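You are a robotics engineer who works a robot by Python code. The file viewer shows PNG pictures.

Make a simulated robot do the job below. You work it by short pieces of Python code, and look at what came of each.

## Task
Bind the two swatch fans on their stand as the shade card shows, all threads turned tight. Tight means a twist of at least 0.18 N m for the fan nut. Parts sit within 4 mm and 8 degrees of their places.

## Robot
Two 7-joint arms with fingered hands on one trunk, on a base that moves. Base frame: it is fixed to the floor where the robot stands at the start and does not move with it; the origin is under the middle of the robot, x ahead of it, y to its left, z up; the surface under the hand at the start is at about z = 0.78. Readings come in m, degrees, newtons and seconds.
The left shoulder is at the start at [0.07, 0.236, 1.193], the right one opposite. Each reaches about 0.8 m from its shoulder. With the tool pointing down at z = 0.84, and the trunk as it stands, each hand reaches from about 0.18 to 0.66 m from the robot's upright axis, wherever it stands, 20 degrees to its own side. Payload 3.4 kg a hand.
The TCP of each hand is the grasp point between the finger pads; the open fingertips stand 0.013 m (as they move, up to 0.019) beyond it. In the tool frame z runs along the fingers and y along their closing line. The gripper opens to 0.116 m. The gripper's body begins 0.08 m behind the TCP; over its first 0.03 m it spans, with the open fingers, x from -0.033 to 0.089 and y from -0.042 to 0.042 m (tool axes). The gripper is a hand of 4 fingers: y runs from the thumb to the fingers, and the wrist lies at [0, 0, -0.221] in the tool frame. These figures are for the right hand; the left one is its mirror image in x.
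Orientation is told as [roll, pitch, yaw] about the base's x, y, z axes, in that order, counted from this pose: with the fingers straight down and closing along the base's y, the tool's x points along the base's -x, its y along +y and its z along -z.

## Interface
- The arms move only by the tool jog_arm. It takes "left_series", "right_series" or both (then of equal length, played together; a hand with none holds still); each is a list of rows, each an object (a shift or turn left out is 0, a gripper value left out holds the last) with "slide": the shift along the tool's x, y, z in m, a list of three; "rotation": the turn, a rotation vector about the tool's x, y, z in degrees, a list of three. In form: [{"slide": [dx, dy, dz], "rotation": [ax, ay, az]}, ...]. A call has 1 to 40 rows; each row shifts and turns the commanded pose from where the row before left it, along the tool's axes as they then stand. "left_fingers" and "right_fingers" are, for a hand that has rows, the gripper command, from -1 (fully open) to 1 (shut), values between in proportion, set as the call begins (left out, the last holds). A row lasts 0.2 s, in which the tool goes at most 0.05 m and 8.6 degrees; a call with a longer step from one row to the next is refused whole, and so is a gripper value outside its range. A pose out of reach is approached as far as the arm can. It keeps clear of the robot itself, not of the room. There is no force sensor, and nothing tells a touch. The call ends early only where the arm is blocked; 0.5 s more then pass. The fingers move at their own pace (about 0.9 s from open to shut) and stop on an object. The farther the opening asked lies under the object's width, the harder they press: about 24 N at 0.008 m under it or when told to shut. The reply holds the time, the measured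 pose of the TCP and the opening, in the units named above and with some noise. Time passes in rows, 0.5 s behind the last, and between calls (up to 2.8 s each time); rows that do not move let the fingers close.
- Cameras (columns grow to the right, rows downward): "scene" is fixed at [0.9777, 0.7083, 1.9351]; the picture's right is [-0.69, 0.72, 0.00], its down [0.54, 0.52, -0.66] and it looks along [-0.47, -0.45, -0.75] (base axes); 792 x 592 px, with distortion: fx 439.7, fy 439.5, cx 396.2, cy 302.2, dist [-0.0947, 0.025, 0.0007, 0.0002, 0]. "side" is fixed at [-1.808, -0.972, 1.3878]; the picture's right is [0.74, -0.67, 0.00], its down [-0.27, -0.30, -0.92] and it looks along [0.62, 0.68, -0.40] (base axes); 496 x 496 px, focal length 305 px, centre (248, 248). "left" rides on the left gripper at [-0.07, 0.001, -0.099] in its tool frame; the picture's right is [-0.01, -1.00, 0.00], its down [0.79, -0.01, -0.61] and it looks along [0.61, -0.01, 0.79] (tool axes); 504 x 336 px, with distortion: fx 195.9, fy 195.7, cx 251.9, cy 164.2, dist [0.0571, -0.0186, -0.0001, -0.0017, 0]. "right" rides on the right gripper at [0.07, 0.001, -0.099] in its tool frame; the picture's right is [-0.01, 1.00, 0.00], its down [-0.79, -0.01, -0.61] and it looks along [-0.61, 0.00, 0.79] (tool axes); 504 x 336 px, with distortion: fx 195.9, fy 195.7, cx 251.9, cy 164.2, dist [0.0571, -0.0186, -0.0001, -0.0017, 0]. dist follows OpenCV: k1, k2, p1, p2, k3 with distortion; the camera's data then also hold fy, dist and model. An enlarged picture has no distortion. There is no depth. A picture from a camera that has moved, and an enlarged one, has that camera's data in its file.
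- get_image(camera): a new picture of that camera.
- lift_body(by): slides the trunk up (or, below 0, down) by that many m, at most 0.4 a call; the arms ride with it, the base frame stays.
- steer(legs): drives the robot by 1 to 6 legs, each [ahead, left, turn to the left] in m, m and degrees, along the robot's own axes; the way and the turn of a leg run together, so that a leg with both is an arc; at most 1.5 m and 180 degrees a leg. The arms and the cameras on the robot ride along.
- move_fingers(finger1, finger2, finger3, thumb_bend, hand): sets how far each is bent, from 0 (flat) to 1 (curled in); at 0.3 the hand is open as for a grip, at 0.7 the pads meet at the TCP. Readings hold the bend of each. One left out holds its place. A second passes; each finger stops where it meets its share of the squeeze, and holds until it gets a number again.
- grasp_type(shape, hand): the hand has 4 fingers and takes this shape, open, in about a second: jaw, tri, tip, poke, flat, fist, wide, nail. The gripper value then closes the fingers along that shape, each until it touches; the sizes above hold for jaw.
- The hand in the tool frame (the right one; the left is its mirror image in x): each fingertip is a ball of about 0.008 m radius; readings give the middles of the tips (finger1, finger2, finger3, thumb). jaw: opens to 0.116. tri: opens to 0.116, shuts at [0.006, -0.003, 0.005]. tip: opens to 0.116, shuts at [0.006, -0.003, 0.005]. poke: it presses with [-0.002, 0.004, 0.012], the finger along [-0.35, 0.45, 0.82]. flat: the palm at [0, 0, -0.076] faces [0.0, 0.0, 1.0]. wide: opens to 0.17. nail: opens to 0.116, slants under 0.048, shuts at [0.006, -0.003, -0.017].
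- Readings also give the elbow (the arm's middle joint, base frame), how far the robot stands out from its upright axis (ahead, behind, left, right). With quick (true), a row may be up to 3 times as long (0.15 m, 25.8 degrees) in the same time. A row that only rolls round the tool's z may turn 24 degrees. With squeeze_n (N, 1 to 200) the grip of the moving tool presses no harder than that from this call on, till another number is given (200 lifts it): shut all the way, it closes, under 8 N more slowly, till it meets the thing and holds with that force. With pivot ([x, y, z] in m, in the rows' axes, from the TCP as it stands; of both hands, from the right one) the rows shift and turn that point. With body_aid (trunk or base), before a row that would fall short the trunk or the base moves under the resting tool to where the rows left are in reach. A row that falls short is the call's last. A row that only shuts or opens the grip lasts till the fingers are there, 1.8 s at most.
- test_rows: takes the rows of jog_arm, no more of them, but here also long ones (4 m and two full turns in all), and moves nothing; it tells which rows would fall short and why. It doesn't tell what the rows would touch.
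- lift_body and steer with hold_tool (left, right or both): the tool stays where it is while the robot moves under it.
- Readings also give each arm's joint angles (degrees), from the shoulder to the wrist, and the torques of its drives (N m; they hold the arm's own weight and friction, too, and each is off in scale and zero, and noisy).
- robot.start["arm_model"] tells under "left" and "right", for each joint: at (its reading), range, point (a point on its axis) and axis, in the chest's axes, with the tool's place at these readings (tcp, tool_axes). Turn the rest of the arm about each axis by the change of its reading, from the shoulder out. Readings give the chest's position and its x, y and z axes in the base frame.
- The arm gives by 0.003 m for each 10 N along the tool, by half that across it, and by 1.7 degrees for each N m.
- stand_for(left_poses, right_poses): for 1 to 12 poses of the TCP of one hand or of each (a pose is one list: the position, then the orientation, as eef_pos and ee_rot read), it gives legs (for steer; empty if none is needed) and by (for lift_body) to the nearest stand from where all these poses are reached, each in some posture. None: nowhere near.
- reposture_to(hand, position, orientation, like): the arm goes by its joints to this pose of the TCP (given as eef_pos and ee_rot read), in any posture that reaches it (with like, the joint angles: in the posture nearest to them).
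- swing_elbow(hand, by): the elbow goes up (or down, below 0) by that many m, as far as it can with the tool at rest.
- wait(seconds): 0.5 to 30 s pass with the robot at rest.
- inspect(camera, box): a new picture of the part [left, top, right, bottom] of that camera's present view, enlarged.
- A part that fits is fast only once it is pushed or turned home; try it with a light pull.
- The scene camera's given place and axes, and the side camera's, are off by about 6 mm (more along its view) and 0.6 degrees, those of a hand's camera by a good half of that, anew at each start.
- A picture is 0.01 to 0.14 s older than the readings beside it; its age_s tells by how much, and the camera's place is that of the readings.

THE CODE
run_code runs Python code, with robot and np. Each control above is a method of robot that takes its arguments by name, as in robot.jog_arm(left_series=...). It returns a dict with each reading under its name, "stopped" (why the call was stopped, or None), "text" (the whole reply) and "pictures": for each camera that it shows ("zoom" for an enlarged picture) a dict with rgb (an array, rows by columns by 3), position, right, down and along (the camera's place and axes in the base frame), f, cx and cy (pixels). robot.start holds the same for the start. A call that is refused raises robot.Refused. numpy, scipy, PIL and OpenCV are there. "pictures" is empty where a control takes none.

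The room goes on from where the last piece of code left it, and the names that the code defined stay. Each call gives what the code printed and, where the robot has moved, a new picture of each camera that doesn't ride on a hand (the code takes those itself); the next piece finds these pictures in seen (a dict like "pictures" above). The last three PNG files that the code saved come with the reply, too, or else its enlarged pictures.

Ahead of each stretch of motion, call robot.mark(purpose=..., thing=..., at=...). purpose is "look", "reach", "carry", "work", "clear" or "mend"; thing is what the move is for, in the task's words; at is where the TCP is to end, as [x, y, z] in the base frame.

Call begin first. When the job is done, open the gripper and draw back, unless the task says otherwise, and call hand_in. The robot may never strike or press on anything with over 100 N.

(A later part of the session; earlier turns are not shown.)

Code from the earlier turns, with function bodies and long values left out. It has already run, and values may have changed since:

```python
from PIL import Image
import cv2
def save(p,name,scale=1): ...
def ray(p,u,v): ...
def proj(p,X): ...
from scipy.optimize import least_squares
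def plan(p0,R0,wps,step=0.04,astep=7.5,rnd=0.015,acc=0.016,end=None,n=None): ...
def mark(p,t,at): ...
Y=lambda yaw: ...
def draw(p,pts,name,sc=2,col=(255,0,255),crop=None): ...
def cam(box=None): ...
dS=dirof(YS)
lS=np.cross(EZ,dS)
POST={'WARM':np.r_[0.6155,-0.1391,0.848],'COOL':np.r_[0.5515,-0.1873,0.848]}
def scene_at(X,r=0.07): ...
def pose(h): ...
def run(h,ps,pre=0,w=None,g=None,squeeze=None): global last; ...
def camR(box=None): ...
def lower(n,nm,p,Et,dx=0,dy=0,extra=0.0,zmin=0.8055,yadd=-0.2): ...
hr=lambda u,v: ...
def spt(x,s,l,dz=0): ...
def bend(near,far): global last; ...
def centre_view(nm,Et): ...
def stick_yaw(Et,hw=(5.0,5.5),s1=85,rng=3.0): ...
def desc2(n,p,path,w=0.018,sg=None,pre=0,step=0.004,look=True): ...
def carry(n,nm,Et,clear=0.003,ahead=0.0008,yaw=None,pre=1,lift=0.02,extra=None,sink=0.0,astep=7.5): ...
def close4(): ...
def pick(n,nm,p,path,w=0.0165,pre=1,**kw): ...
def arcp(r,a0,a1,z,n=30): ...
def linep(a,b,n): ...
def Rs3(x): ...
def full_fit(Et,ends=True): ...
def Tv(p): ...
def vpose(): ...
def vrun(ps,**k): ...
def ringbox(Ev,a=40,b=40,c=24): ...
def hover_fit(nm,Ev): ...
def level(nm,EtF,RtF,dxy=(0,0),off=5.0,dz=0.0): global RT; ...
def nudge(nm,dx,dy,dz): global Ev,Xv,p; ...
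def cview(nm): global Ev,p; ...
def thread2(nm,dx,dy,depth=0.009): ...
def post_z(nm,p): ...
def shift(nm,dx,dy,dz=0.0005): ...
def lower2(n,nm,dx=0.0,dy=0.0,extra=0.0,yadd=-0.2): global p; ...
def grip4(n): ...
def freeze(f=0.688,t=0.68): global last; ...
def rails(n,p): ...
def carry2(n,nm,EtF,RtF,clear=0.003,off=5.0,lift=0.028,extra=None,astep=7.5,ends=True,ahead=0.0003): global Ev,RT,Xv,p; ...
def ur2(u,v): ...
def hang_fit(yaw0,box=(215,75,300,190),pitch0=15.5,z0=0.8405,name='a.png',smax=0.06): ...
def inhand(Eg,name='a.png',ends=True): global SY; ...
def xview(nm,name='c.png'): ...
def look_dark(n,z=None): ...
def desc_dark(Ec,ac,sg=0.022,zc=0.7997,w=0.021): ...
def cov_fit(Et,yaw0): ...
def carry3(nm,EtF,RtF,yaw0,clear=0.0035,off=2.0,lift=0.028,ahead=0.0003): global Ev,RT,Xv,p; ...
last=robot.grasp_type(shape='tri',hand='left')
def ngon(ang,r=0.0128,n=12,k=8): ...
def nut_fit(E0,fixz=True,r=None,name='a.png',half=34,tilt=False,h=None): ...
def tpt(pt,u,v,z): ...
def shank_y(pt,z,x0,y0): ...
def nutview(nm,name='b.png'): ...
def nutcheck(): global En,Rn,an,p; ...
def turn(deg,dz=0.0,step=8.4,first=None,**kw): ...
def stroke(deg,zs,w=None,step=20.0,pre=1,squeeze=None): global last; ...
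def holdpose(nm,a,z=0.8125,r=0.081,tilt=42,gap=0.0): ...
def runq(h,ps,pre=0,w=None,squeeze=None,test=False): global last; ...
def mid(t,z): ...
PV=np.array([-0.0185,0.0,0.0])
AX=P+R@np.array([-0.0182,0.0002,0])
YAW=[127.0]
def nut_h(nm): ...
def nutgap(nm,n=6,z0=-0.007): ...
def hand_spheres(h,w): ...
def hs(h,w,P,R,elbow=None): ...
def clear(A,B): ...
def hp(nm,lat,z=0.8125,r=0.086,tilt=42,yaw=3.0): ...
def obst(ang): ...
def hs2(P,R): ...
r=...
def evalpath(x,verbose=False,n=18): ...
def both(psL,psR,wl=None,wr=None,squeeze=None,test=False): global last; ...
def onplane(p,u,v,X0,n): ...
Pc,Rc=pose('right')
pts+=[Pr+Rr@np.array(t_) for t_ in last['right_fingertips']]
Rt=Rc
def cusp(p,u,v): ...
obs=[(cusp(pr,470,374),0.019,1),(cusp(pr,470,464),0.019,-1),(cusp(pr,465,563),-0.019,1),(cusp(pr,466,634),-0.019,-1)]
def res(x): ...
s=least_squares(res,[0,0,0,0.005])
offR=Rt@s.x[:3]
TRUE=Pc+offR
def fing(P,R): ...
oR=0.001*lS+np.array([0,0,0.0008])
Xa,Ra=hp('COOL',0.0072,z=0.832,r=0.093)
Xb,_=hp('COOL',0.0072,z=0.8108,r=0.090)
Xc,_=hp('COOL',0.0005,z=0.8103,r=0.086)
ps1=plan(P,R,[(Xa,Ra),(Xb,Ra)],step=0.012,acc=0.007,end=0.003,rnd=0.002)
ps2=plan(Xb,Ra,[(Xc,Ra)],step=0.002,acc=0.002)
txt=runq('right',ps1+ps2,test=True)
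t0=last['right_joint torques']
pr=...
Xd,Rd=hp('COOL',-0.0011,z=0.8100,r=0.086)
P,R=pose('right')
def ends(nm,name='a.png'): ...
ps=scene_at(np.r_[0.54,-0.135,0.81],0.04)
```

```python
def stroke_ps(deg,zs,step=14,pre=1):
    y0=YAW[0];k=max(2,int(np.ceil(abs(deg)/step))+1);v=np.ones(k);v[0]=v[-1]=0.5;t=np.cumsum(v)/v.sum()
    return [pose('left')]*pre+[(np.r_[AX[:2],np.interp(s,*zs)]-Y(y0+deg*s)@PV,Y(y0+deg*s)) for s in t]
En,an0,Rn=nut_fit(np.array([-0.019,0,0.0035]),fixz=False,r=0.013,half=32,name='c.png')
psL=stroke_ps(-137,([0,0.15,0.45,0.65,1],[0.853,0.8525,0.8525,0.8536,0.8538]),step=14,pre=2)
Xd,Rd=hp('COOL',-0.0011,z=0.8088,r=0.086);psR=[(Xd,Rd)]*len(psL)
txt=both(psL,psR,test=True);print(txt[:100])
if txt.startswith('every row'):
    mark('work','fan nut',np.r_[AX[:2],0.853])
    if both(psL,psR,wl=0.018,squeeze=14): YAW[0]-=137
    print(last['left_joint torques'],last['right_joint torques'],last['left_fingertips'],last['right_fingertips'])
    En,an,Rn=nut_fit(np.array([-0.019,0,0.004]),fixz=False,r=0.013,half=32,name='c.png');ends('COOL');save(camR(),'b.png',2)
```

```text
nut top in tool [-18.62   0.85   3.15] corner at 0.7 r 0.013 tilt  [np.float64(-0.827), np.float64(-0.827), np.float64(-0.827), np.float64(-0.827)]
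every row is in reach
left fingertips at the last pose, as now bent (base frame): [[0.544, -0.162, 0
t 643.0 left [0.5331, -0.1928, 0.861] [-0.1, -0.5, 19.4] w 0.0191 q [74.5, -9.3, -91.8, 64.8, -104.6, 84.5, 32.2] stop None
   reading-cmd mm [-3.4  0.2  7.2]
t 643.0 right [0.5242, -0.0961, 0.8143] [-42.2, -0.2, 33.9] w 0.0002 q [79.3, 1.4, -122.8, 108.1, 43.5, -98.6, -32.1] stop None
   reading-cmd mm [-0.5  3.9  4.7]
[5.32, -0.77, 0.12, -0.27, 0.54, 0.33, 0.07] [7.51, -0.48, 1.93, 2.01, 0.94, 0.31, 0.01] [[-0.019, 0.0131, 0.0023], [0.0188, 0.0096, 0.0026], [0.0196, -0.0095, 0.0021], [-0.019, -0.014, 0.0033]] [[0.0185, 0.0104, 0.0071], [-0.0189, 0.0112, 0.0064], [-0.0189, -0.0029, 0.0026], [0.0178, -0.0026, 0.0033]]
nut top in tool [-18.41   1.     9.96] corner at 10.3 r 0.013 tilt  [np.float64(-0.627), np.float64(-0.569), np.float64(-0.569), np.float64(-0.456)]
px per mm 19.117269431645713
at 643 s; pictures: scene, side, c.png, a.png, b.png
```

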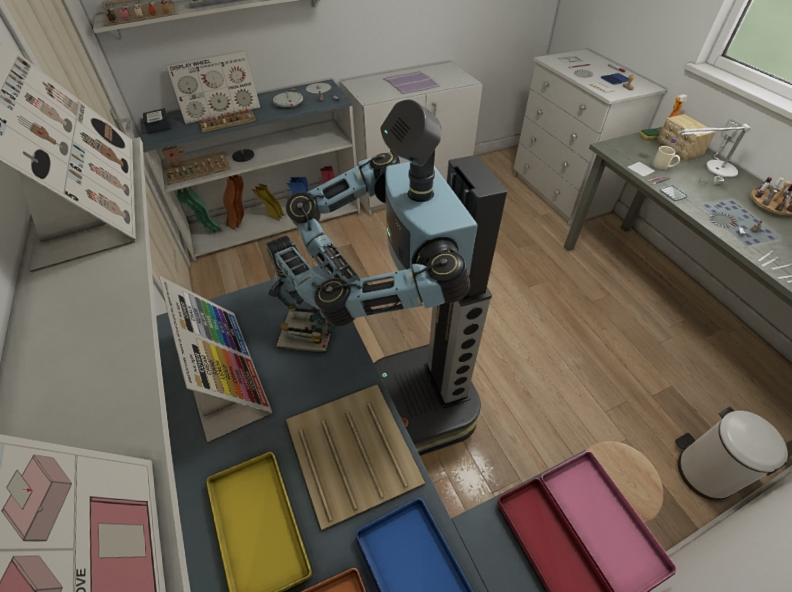

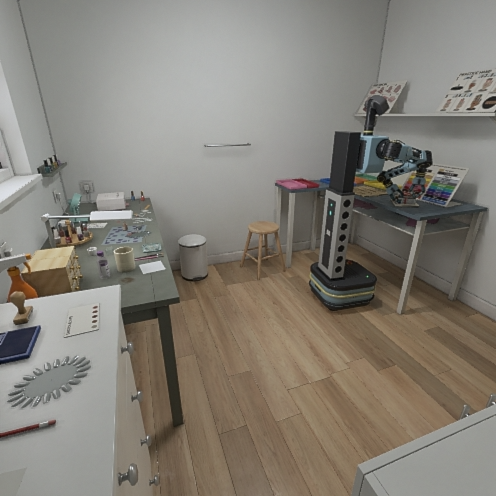

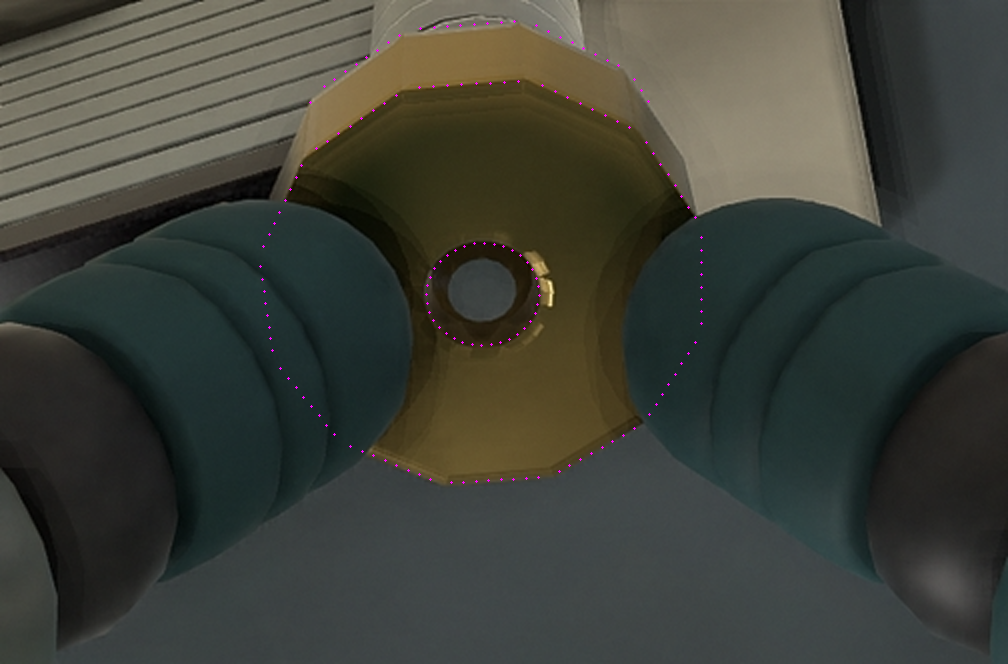

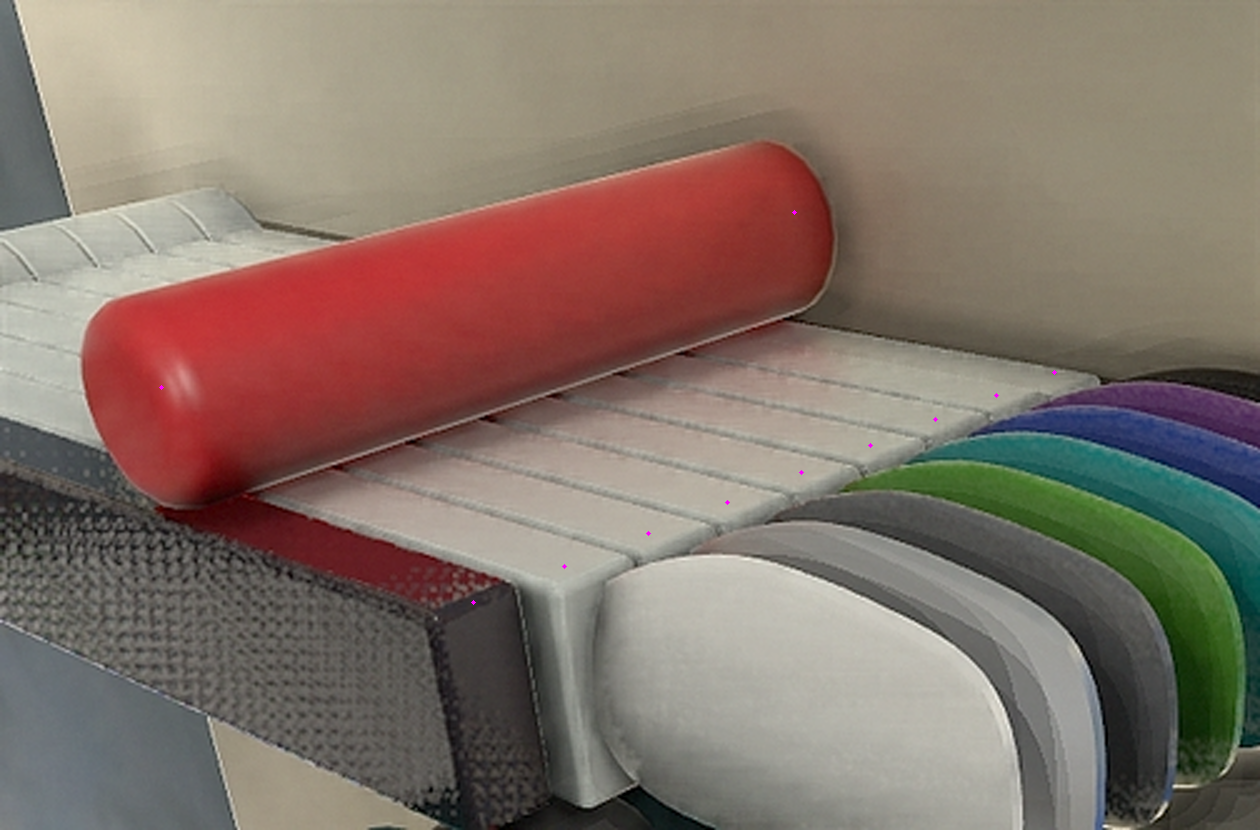

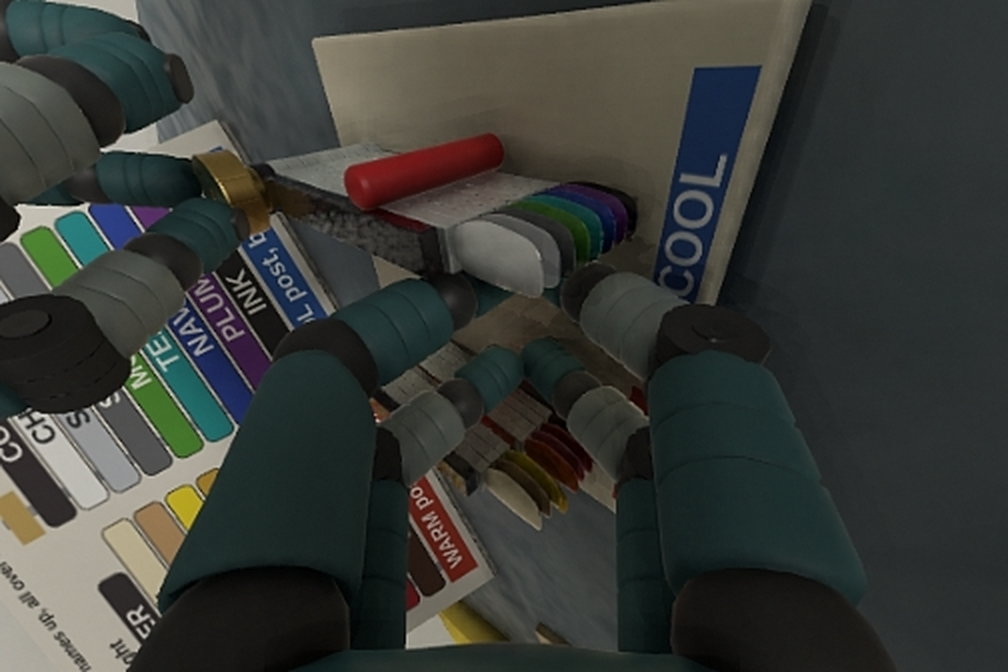

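```python
def rd(n=12):
    A=[];Bq=[];Cq=[]
    for i in range(n):
        r=robot.get_image(camera='side');A.append(r['left_joint torques']);Bq.append(r['right_joint torques']);Cq.append(r['left_eef_pos']+r['left_ee_rot']+r['right_eef_pos'])
    A=np.array(A);print('t',r['t'],'left tau',A.mean(0).round(3),'sd7',A[:,6].std().round(3),'right tau',np.mean(Bq,0).round(2),'pose',np.mean(Cq,0).round(4));return r
r=rd();print(r['left_bend'],r['right_bend'],r['chest position'],r['right_gripper_width'])
def hubview(nm,name='a.png'):
    pf=camR();q=proj(pf,POST[nm]-[0,0,0.008])[0];pr=camR([q[0]-42,q[1]-28,q[0]+42,q[1]+28])
    im=(255*(np.clip(pr['rgb']/150.,0,1))**0.7).astype(np.uint8);Image.fromarray(im).resize((1008,672),Image.LANCZOS).rotate(-90,expand=True).save(name)
hubview('COOL');ps=scene_at(np.r_[0.545,-0.14,0.82],0.065);save(ps,'c.png',1.3)
```

```text
Traceback (most recent call last):
  File "code271", line 6, in <module>
    r=rd();print(r['left_bend'],r['right_bend'],r['chest position'],r['right_gripper_width'])
  File "code271", line 4, in rd
    r=robot.get_image(camera='side');A.append(r['left_joint torques']);Bq.append(r['right_joint torques']);Cq.append(r['left_eef_pos']+r['left_ee_rot']+r['right_eef_pos'])
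                                              ~^^^^^^^^^^^^^^^^^^^^^^
KeyError: 'left_joint torques'
at 643 s; pictures: none, as the robot has not moved
```

```python
r=robot.get_image(camera='side');print(r.keys(),r['text'][:300])
print(last['left_bend'],last['right_bend'],last['chest position'],last['right_gripper_width'],last['left_shape'],last['right_shape'])
def hubview(nm,name='a.png'):
    pf=camR();q=proj(pf,POST[nm]-[0,0,0.008])[0];pr=camR([q[0]-42,q[1]-28,q[0]+42,q[1]+28])
    im=(255*(np.clip(pr['rgb']/150.,0,1))**0.7).astype(np.uint8);Image.fromarray(im).resize((1008,672),Image.LANCZOS).rotate(-90,expand=True).save(name)
hubview('COOL');ps=scene_at(np.r_[0.545,-0.14,0.82],0.065);save(ps,'c.png',1.3);save(cam(),'b.png',2)
```

```text
dict_keys(['stopped', 'text', 'taken', 'pictures']) taken
[0.67, 0.7, 0.7, 0.63] [0.67, 0.67, 0.73, 0.72] [0.2078, 0.1135, 1.1923] 0.0002 tri jaw
at 643 s; pictures: a.png, c.png, b.png
```

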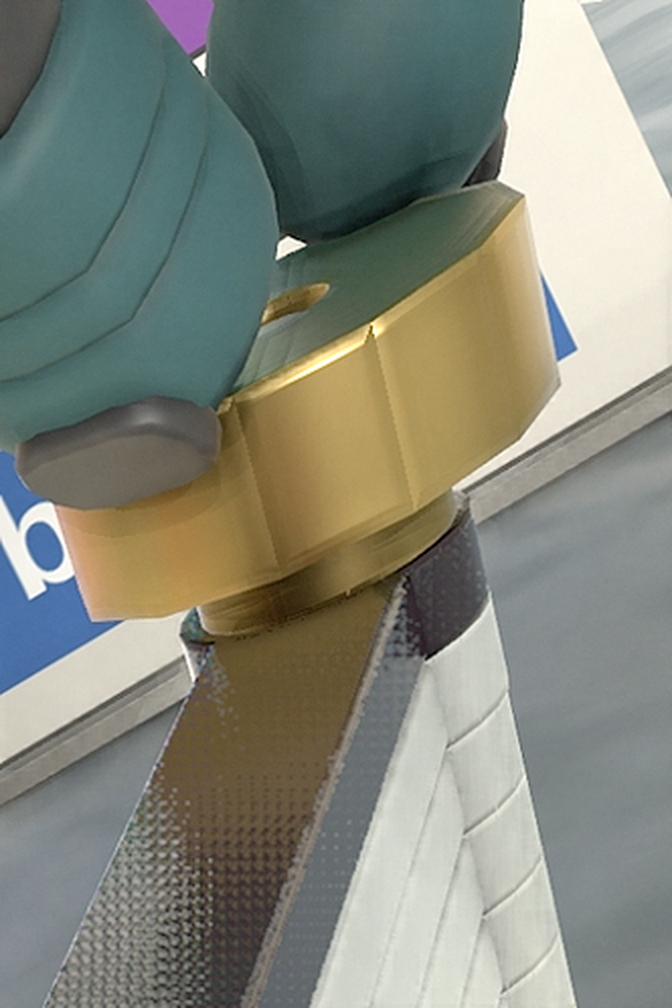

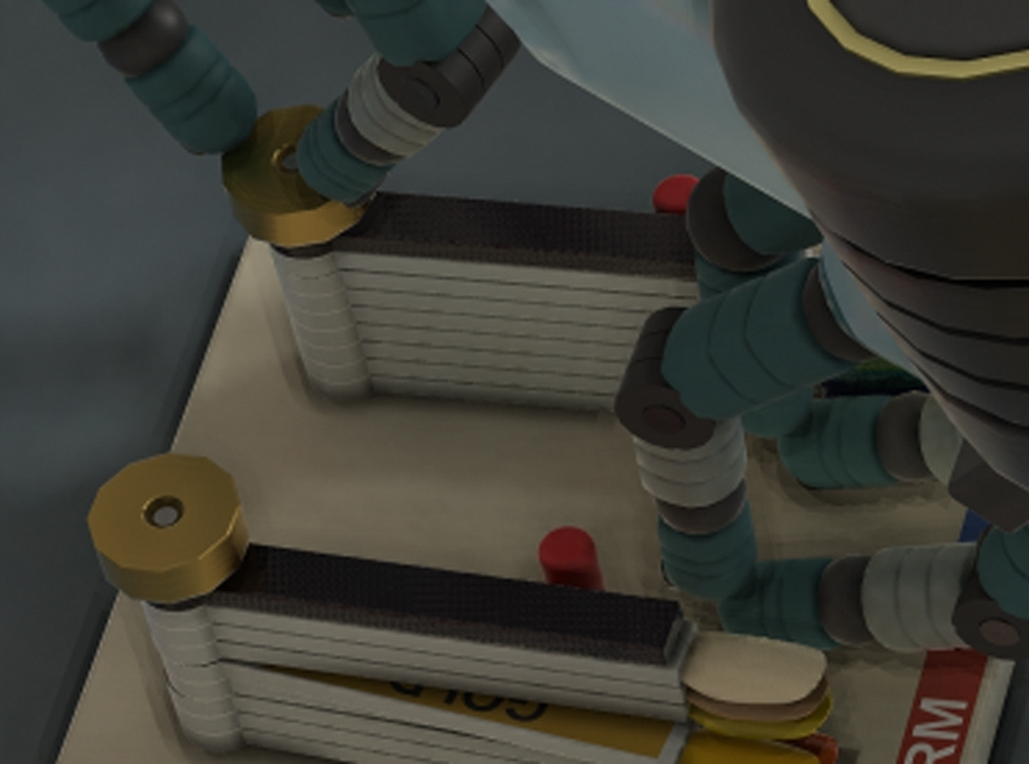

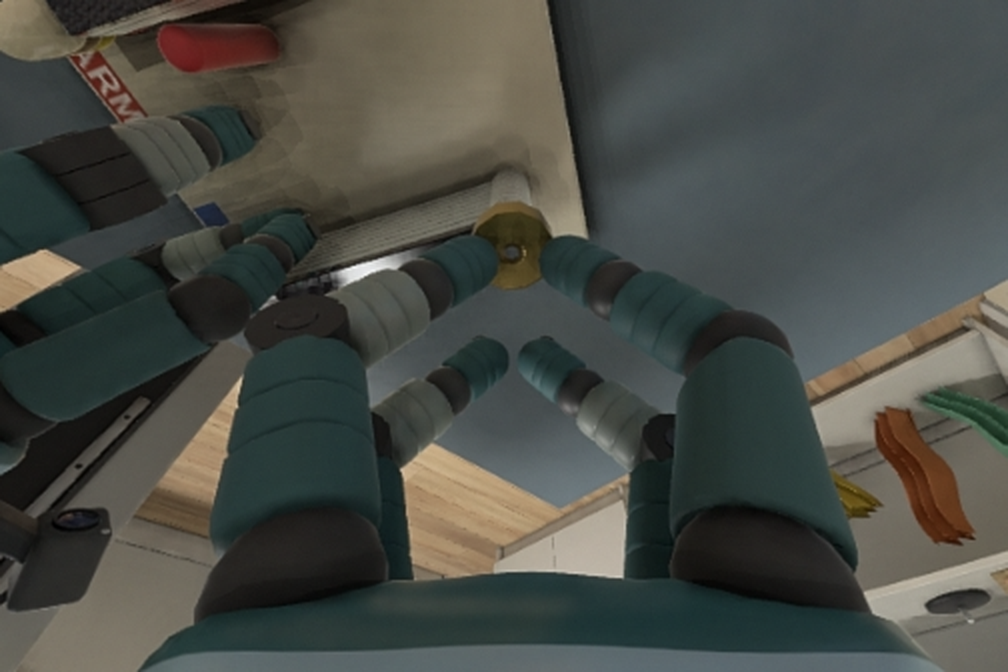

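```python
psL=stroke_ps(140,([0,0.05,0.45,0.9,1],[0.858,0.858,0.857,0.8505,0.8496]),step=18,pre=0)
psL=[(np.r_[pose('left')[0][:2],0.858],pose('left')[1])]*2+psL
Xd,Rd=hp('COOL',-0.0011,z=0.8108,r=0.086);psR=[(Xd,Rd)]*len(psL)
mark('work','fan nut',np.r_[AX[:2],0.8496])
if both(psL,psR,wl=0.034): YAW[0]+=140
print(last['left_joint torques'],last['right_joint torques'],last['left_fingertips'],last['right_fingertips'])
En,an,Rn=nut_fit(np.array([-0.019,0,0.0]),fixz=False,r=0.013,half=32,name='c.png');ends('COOL');hubview('COOL','b.png')
```

```text
t 645.7 left [0.5697, -0.193, 0.85] [-0.2, -0.4, 159.7] w 0.0342 q [67.2, -9.0, -81.6, 58.8, -115.3, 88.4, 163.8] stop None
   reading-cmd mm [-1.5 -0.   0.4]
t 645.7 right [0.5248, -0.0975, 0.8136] [-42.0, 0.0, 34.0] w 0.0002 q [79.0, 1.3, -123.1, 107.9, 43.4, -98.4, -32.1] stop None
   reading-cmd mm [0.1 2.5 2. ]
[12.1, -3.0, 4.14, 2.02, -0.02, 0.13, 0.04] [10.22, -0.47, 3.33, 1.95, 0.18, -0.4, 0.01] [[-0.0185, 0.026, 0.0042], [0.018, 0.0248, 0.0054], [0.0186, -0.0249, 0.0031], [-0.0192, -0.0257, 0.004]] [[0.0185, 0.0104, 0.0071], [-0.0189, 0.0112, 0.0064], [-0.0191, -0.0037, 0.0028], [0.0187, -0.0037, 0.0034]]
nut top in tool [-19.33   0.82  -0.41] corner at 28.4 r 0.013 tilt  [np.float64(-0.793), np.float64(-0.793), np.float64(-0.793), np.float64(-0.793)]
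px per mm 19.114930735844567
at 646 s; pictures: scene, side, c.png, a.png, b.png
```

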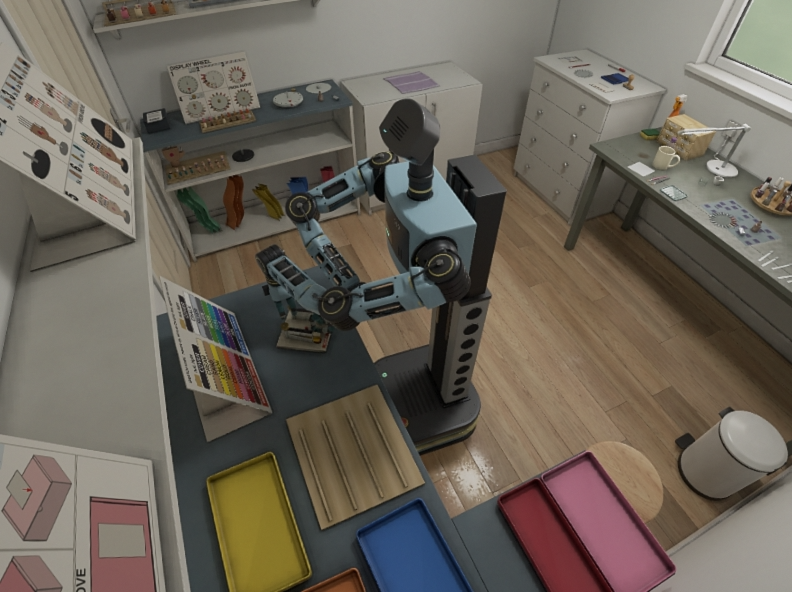

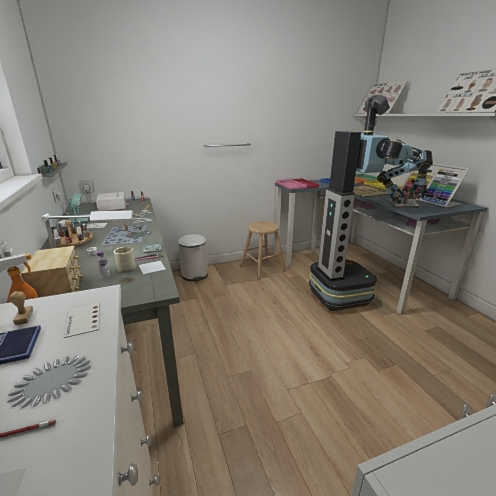

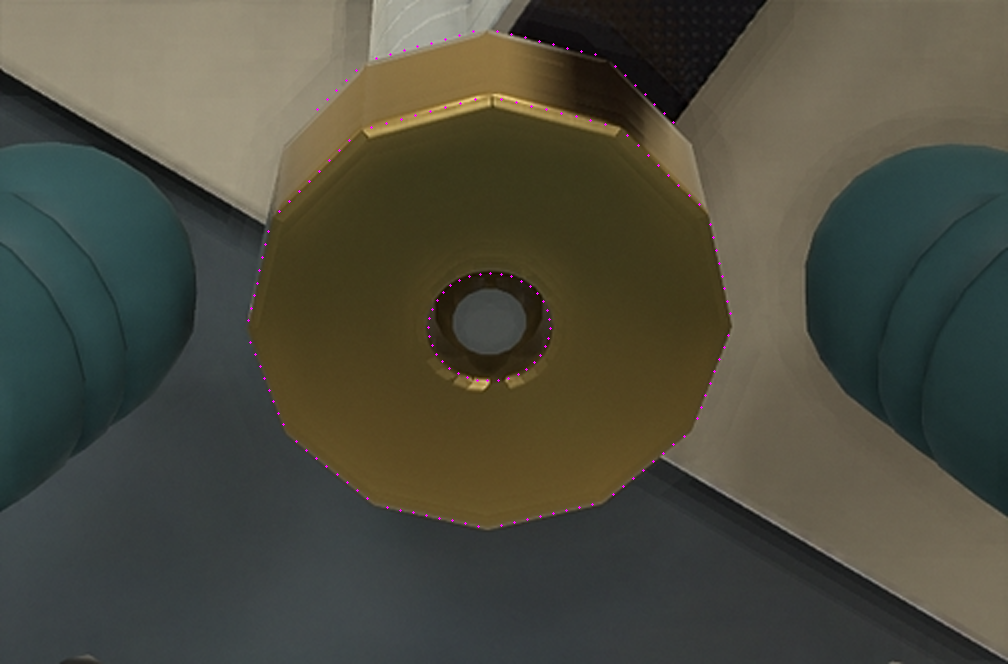

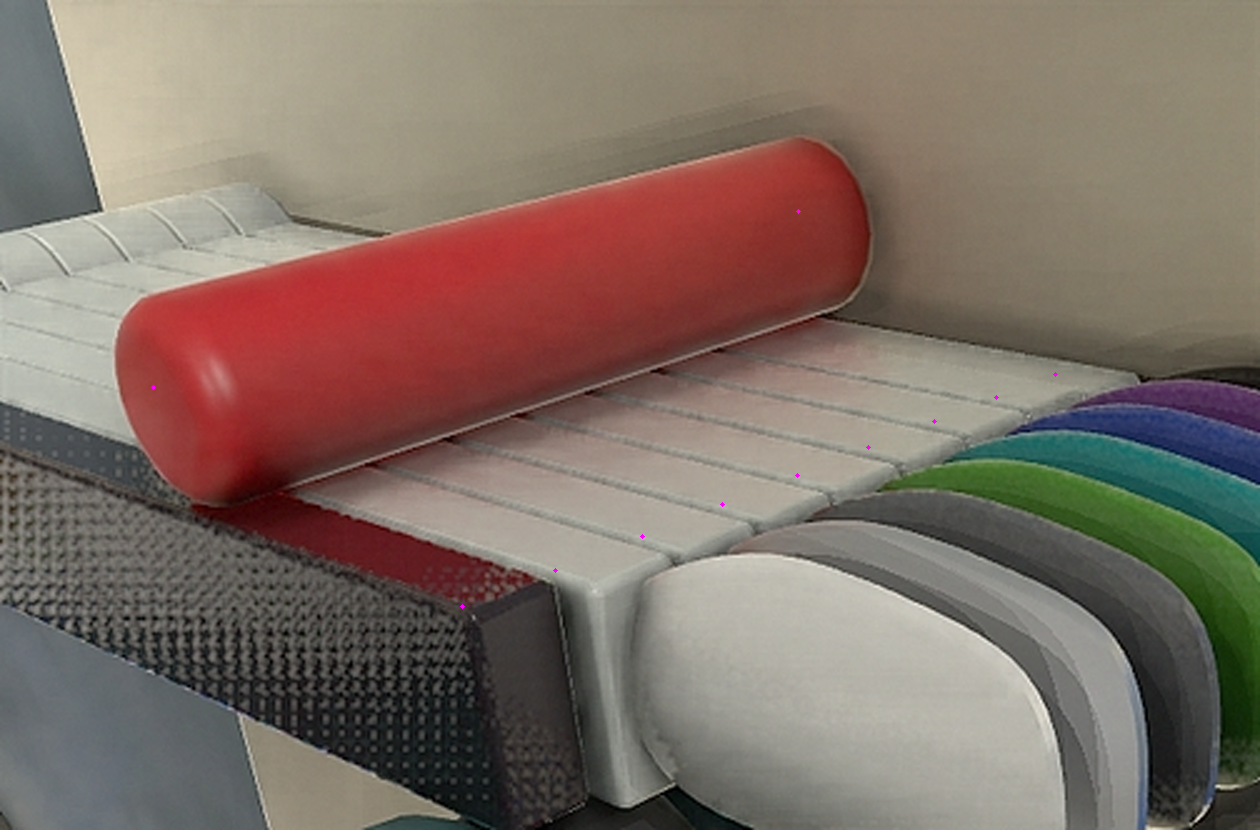

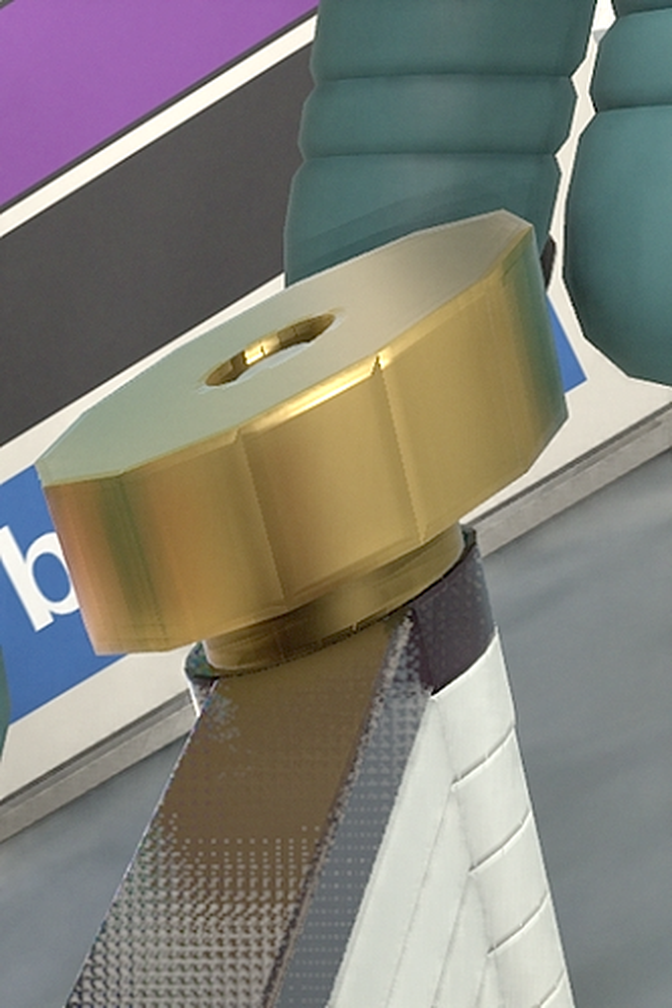

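```python
P,R=pose('left');AX=AX+R@np.array([-0.0004,0.0005,0])
mark('work','fan nut',np.r_[AX[:2],0.8496])
stroke(-28,([0,1],[0.8496,0.8496]),w=0.012,step=8,pre=3,squeeze=22)
print(last['left_bend'],last['right_joint torques'])
En,an,Rn=nut_fit(np.array([-0.019,0,0.0]),fixz=False,r=0.013,half=32,name='c.png');ends('COOL');hubview('COOL','b.png')
```

```text
t 648.1 left [0.5642, -0.1979, 0.8591] [0.0, -0.9, 131.5] w 0.0153 q [69.6, -11.1, -83.3, 55.9, -111.9, 87.9, 135.6] stop None
   reading-cmd mm [-1.5  2.8  9.5] [[-0.019, 0.0043, -0.0014], [0.0192, 0.0074, 0.0034], [0.0193, -0.0082, 0.0009], [-0.0191, -0.0097, 0.0005]] [3.19, -2.48, -1.03, 0.07, 0.42, -0.65, 0.01]
[0.73, 0.71, 0.71, 0.65] [10.57, -0.59, 4.06, 1.22, 0.03, -0.39, 0.06]
nut top in tool [-16.42   1.72   3.12] corner at 25.0 r 0.013 tilt  [np.float64(-0.405), np.float64(-0.395), np.float64(-0.377), np.float64(-0.377)]
px per mm 19.174450515591733
at 648 s; pictures: scene, side, c.png, a.png, b.png
```

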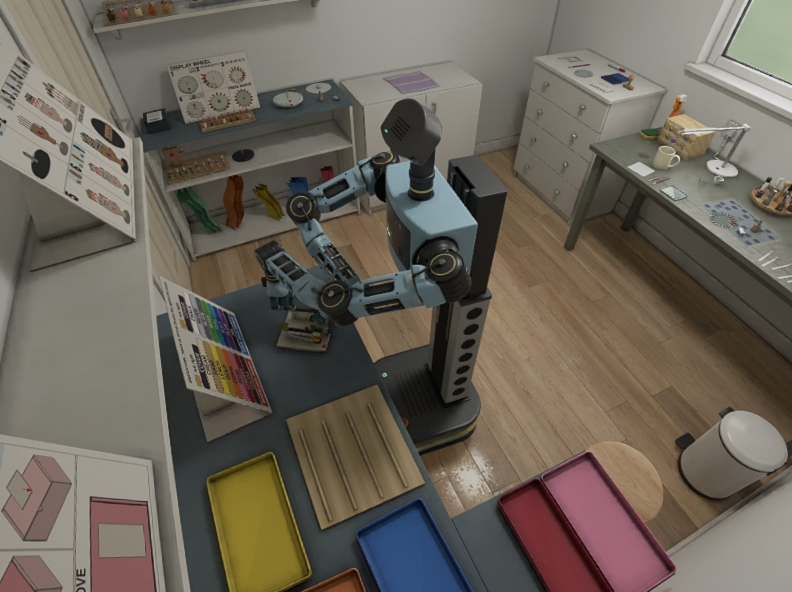

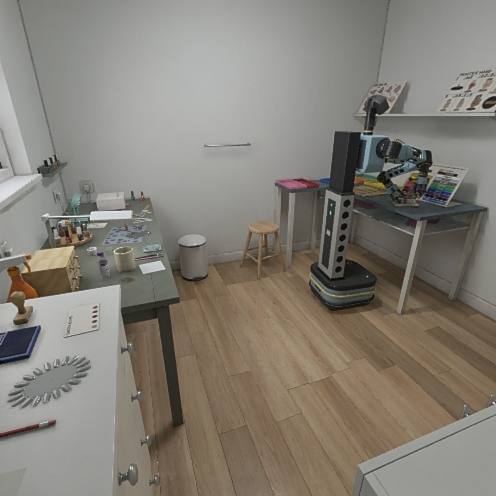

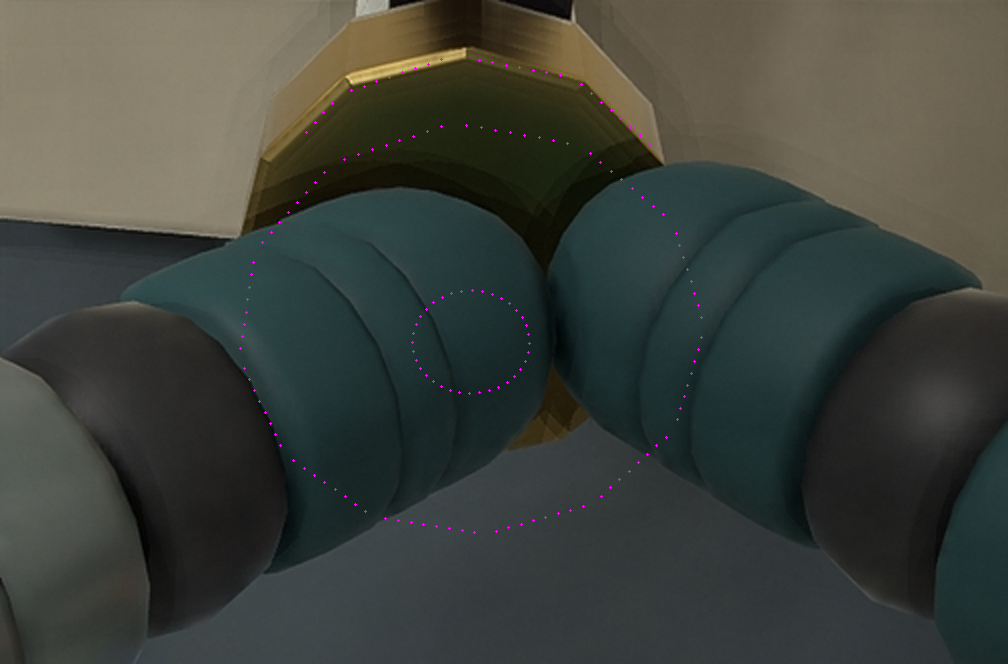

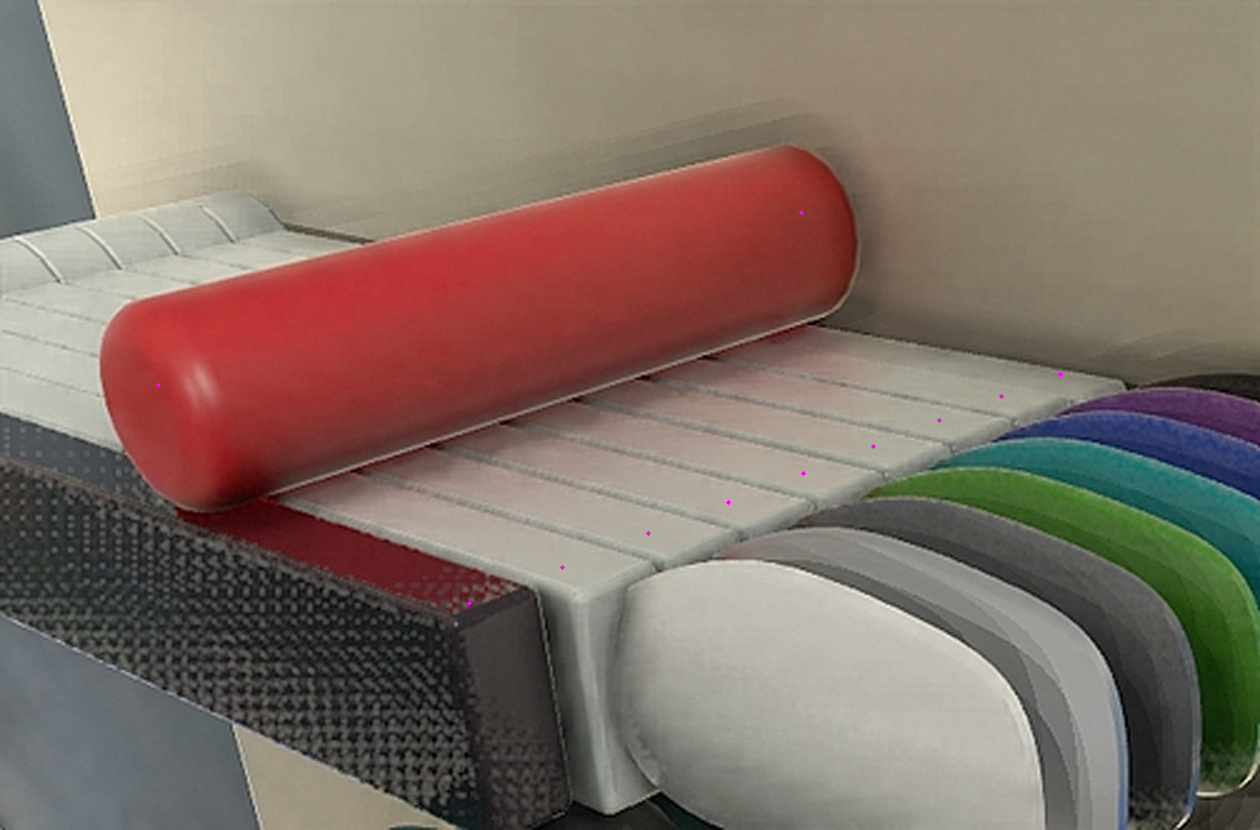

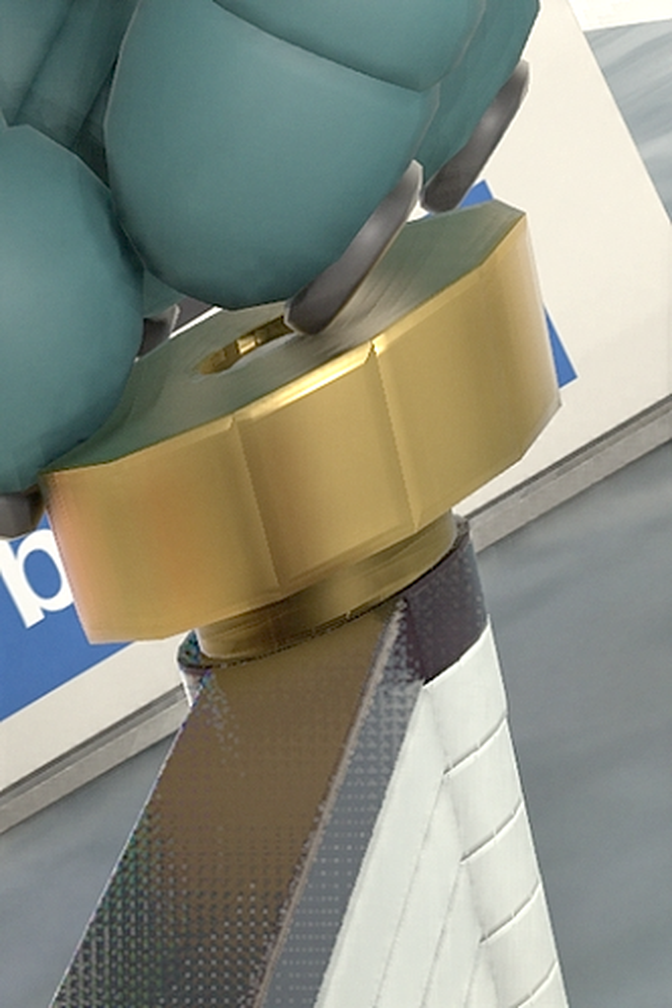

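```python
mark('mend','fan nut',np.r_[AX[:2],0.8485])
P,R=pose('left');y0=YAW[0]
ps=[(np.r_[P[:2],0.8565],R)]*3+[(np.r_[AX[:2],z]-Y(y)@PV,Y(y)) for y,z in((138,0.8555),(146,0.852),(152,0.8492),(153,0.8485))]
run('left',ps,w=0.034,squeeze=30);YAW[0]=153.0
En,an,Rn=nut_fit(np.array([-0.019,0,-0.001]),fixz=False,r=0.013,half=32,name='c.png')
def pinch(f,t,o=0.58):
    global last
    last=robot.move_fingers(finger1=f,finger2=o,finger3=o,thumb_bend=t,hand='left');print(last['left_bend'],last['left_fingertips'],last['left_eef_pos'],last['left_joint torques'])
if abs(En[1])<0.0015 and En[2]<0.0005:
    mark('work','fan nut',np.r_[AX[:2],0.8485]);pinch(0.648,0.648)
    En,an,Rn=nut_fit(En,fixz=False,r=0.013,half=32,name='c.png');hubview('COOL','b.png')
```

```text
t 650.0 left [0.5664, -0.194, 0.8587] [0.5, -0.9, 152.2] w 0.0326 q [68.3, -9.4, -81.8, 58.1, -113.4, 88.2, 156.2] stop None
   reading-cmd mm [-3.4  1.4 10.2] rows 7
nut top in tool [-16.43  -0.29   9.05] corner at 16.6 r 0.013 tilt  [np.float64(-0.653), np.float64(-0.651), np.float64(-0.51), np.float64(-0.503)]
at 650 s; pictures: scene, side, c.png
```

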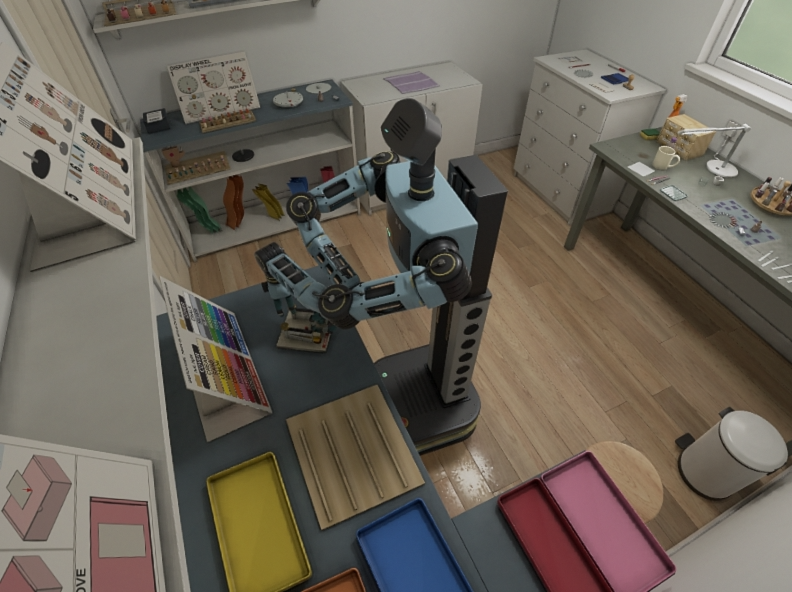

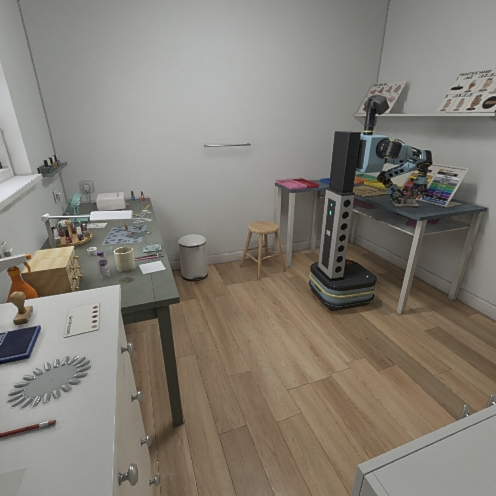

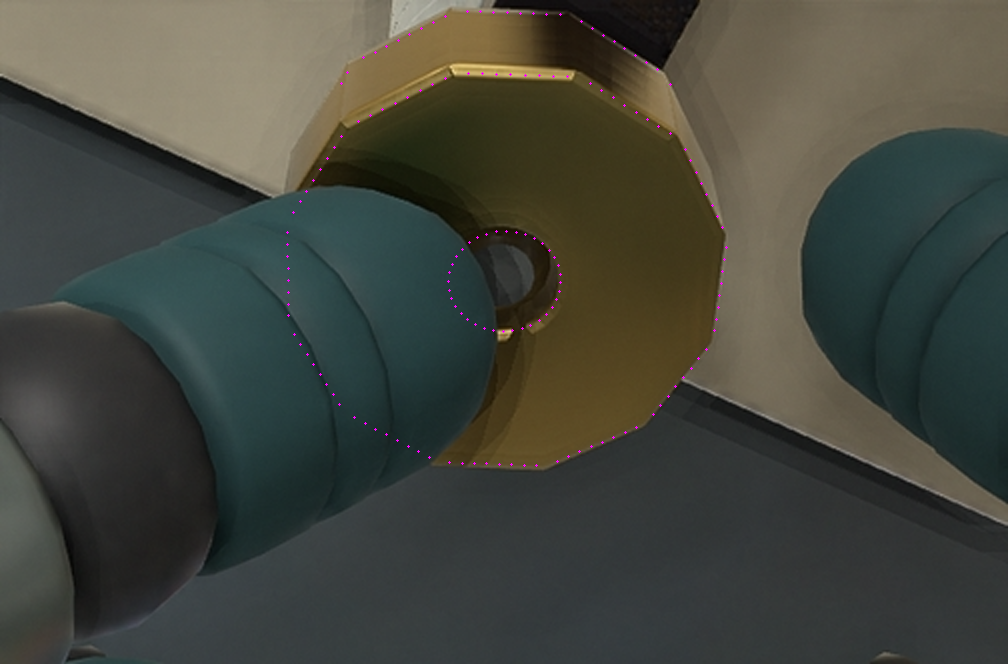

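```python
P,R=pose('left');mark('mend','fan nut',P)
run('left',[(np.r_[P[:2],z],R) for z in(0.857,0.864,0.865,0.865)],w=0.038)
print(last['left_fingertips'],last['left_joint torques'])
ft=np.array(last['left_fingertips'])
if ft[0,1]>0.024 and ft[3,1]<-0.024:
    run('left',[(np.r_[P[:2],z],R) for z in(0.860,0.853,0.8495,0.8485)])
    print(last['left_fingertips'],last['left_joint torques'])
    En,an,Rn=nut_fit(np.array([-0.019,0,-0.001]),fixz=False,r=0.013,half=32,name='c.png')
    if abs(En[1])<0.0015 and En[2]<0.0005:
        mark('work','fan nut',np.r_[AX[:2],0.8485]);pinch(0.648,0.648)
        En,an,Rn=nut_fit(En,fixz=False,r=0.013,half=32,name='c.png');hubview('COOL','b.png')
```

```text
t 651.0 left [0.5689, -0.1956, 0.8648] [0.1, -0.3, 152.5] w 0.0378 q [69.1, -8.9, -81.6, 59.8, -113.5, 89.3, 157.5] stop None
   reading-cmd mm [-0.9 -0.2 -0.2] rows 4
[[-0.0192, 0.0265, 0.0047], [0.0192, 0.027, 0.0051], [0.0186, -0.0273, 0.0039], [-0.0178, -0.027, 0.0053]] [12.91, -2.35, 4.17, 1.84, -0.03, 0.1, 0.06]
t 652.1 left [0.5693, -0.1926, 0.8488] [0.1, -0.2, 152.5] w 0.0379 q [67.7, -9.2, -82.7, 58.5, -114.3, 87.4, 156.9] stop None
   reading-cmd mm [-0.5  2.8  0.3] rows 4
[[-0.0192, 0.0265, 0.0047], [0.0192, 0.027, 0.0051], [0.0186, -0.0273, 0.0039], [-0.0178, -0.027, 0.0053]] [12.07, -2.77, 4.1, 1.5, 0.02, 0.0, -0.02]
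nut top in tool [-19.14   1.01  -2.12] corner at 17.6 r 0.013 tilt  [np.float64(-0.81), np.float64(-0.81), np.float64(-0.81), np.float64(-0.81)]
[0.61, 0.57, 0.57, 0.63] [[-0.0191, 0.0207, 0.0053], [0.0192, 0.027, 0.0051], [0.0186, -0.0273, 0.0039], [-0.0184, -0.0184, 0.0052]] [0.5692, -0.1927, 0.8491] [11.71, -2.65, 3.9, 1.31, -0.05, 0.17, 0.01]
nut top in tool [-19.14   0.89  -1.83] corner at 17.8 r 0.013 tilt  [np.float64(-0.815), np.float64(-0.815), np.float64(-0.815), np.float64(-0.815)]
at 653 s; pictures: scene, side, c.png, b.png
```

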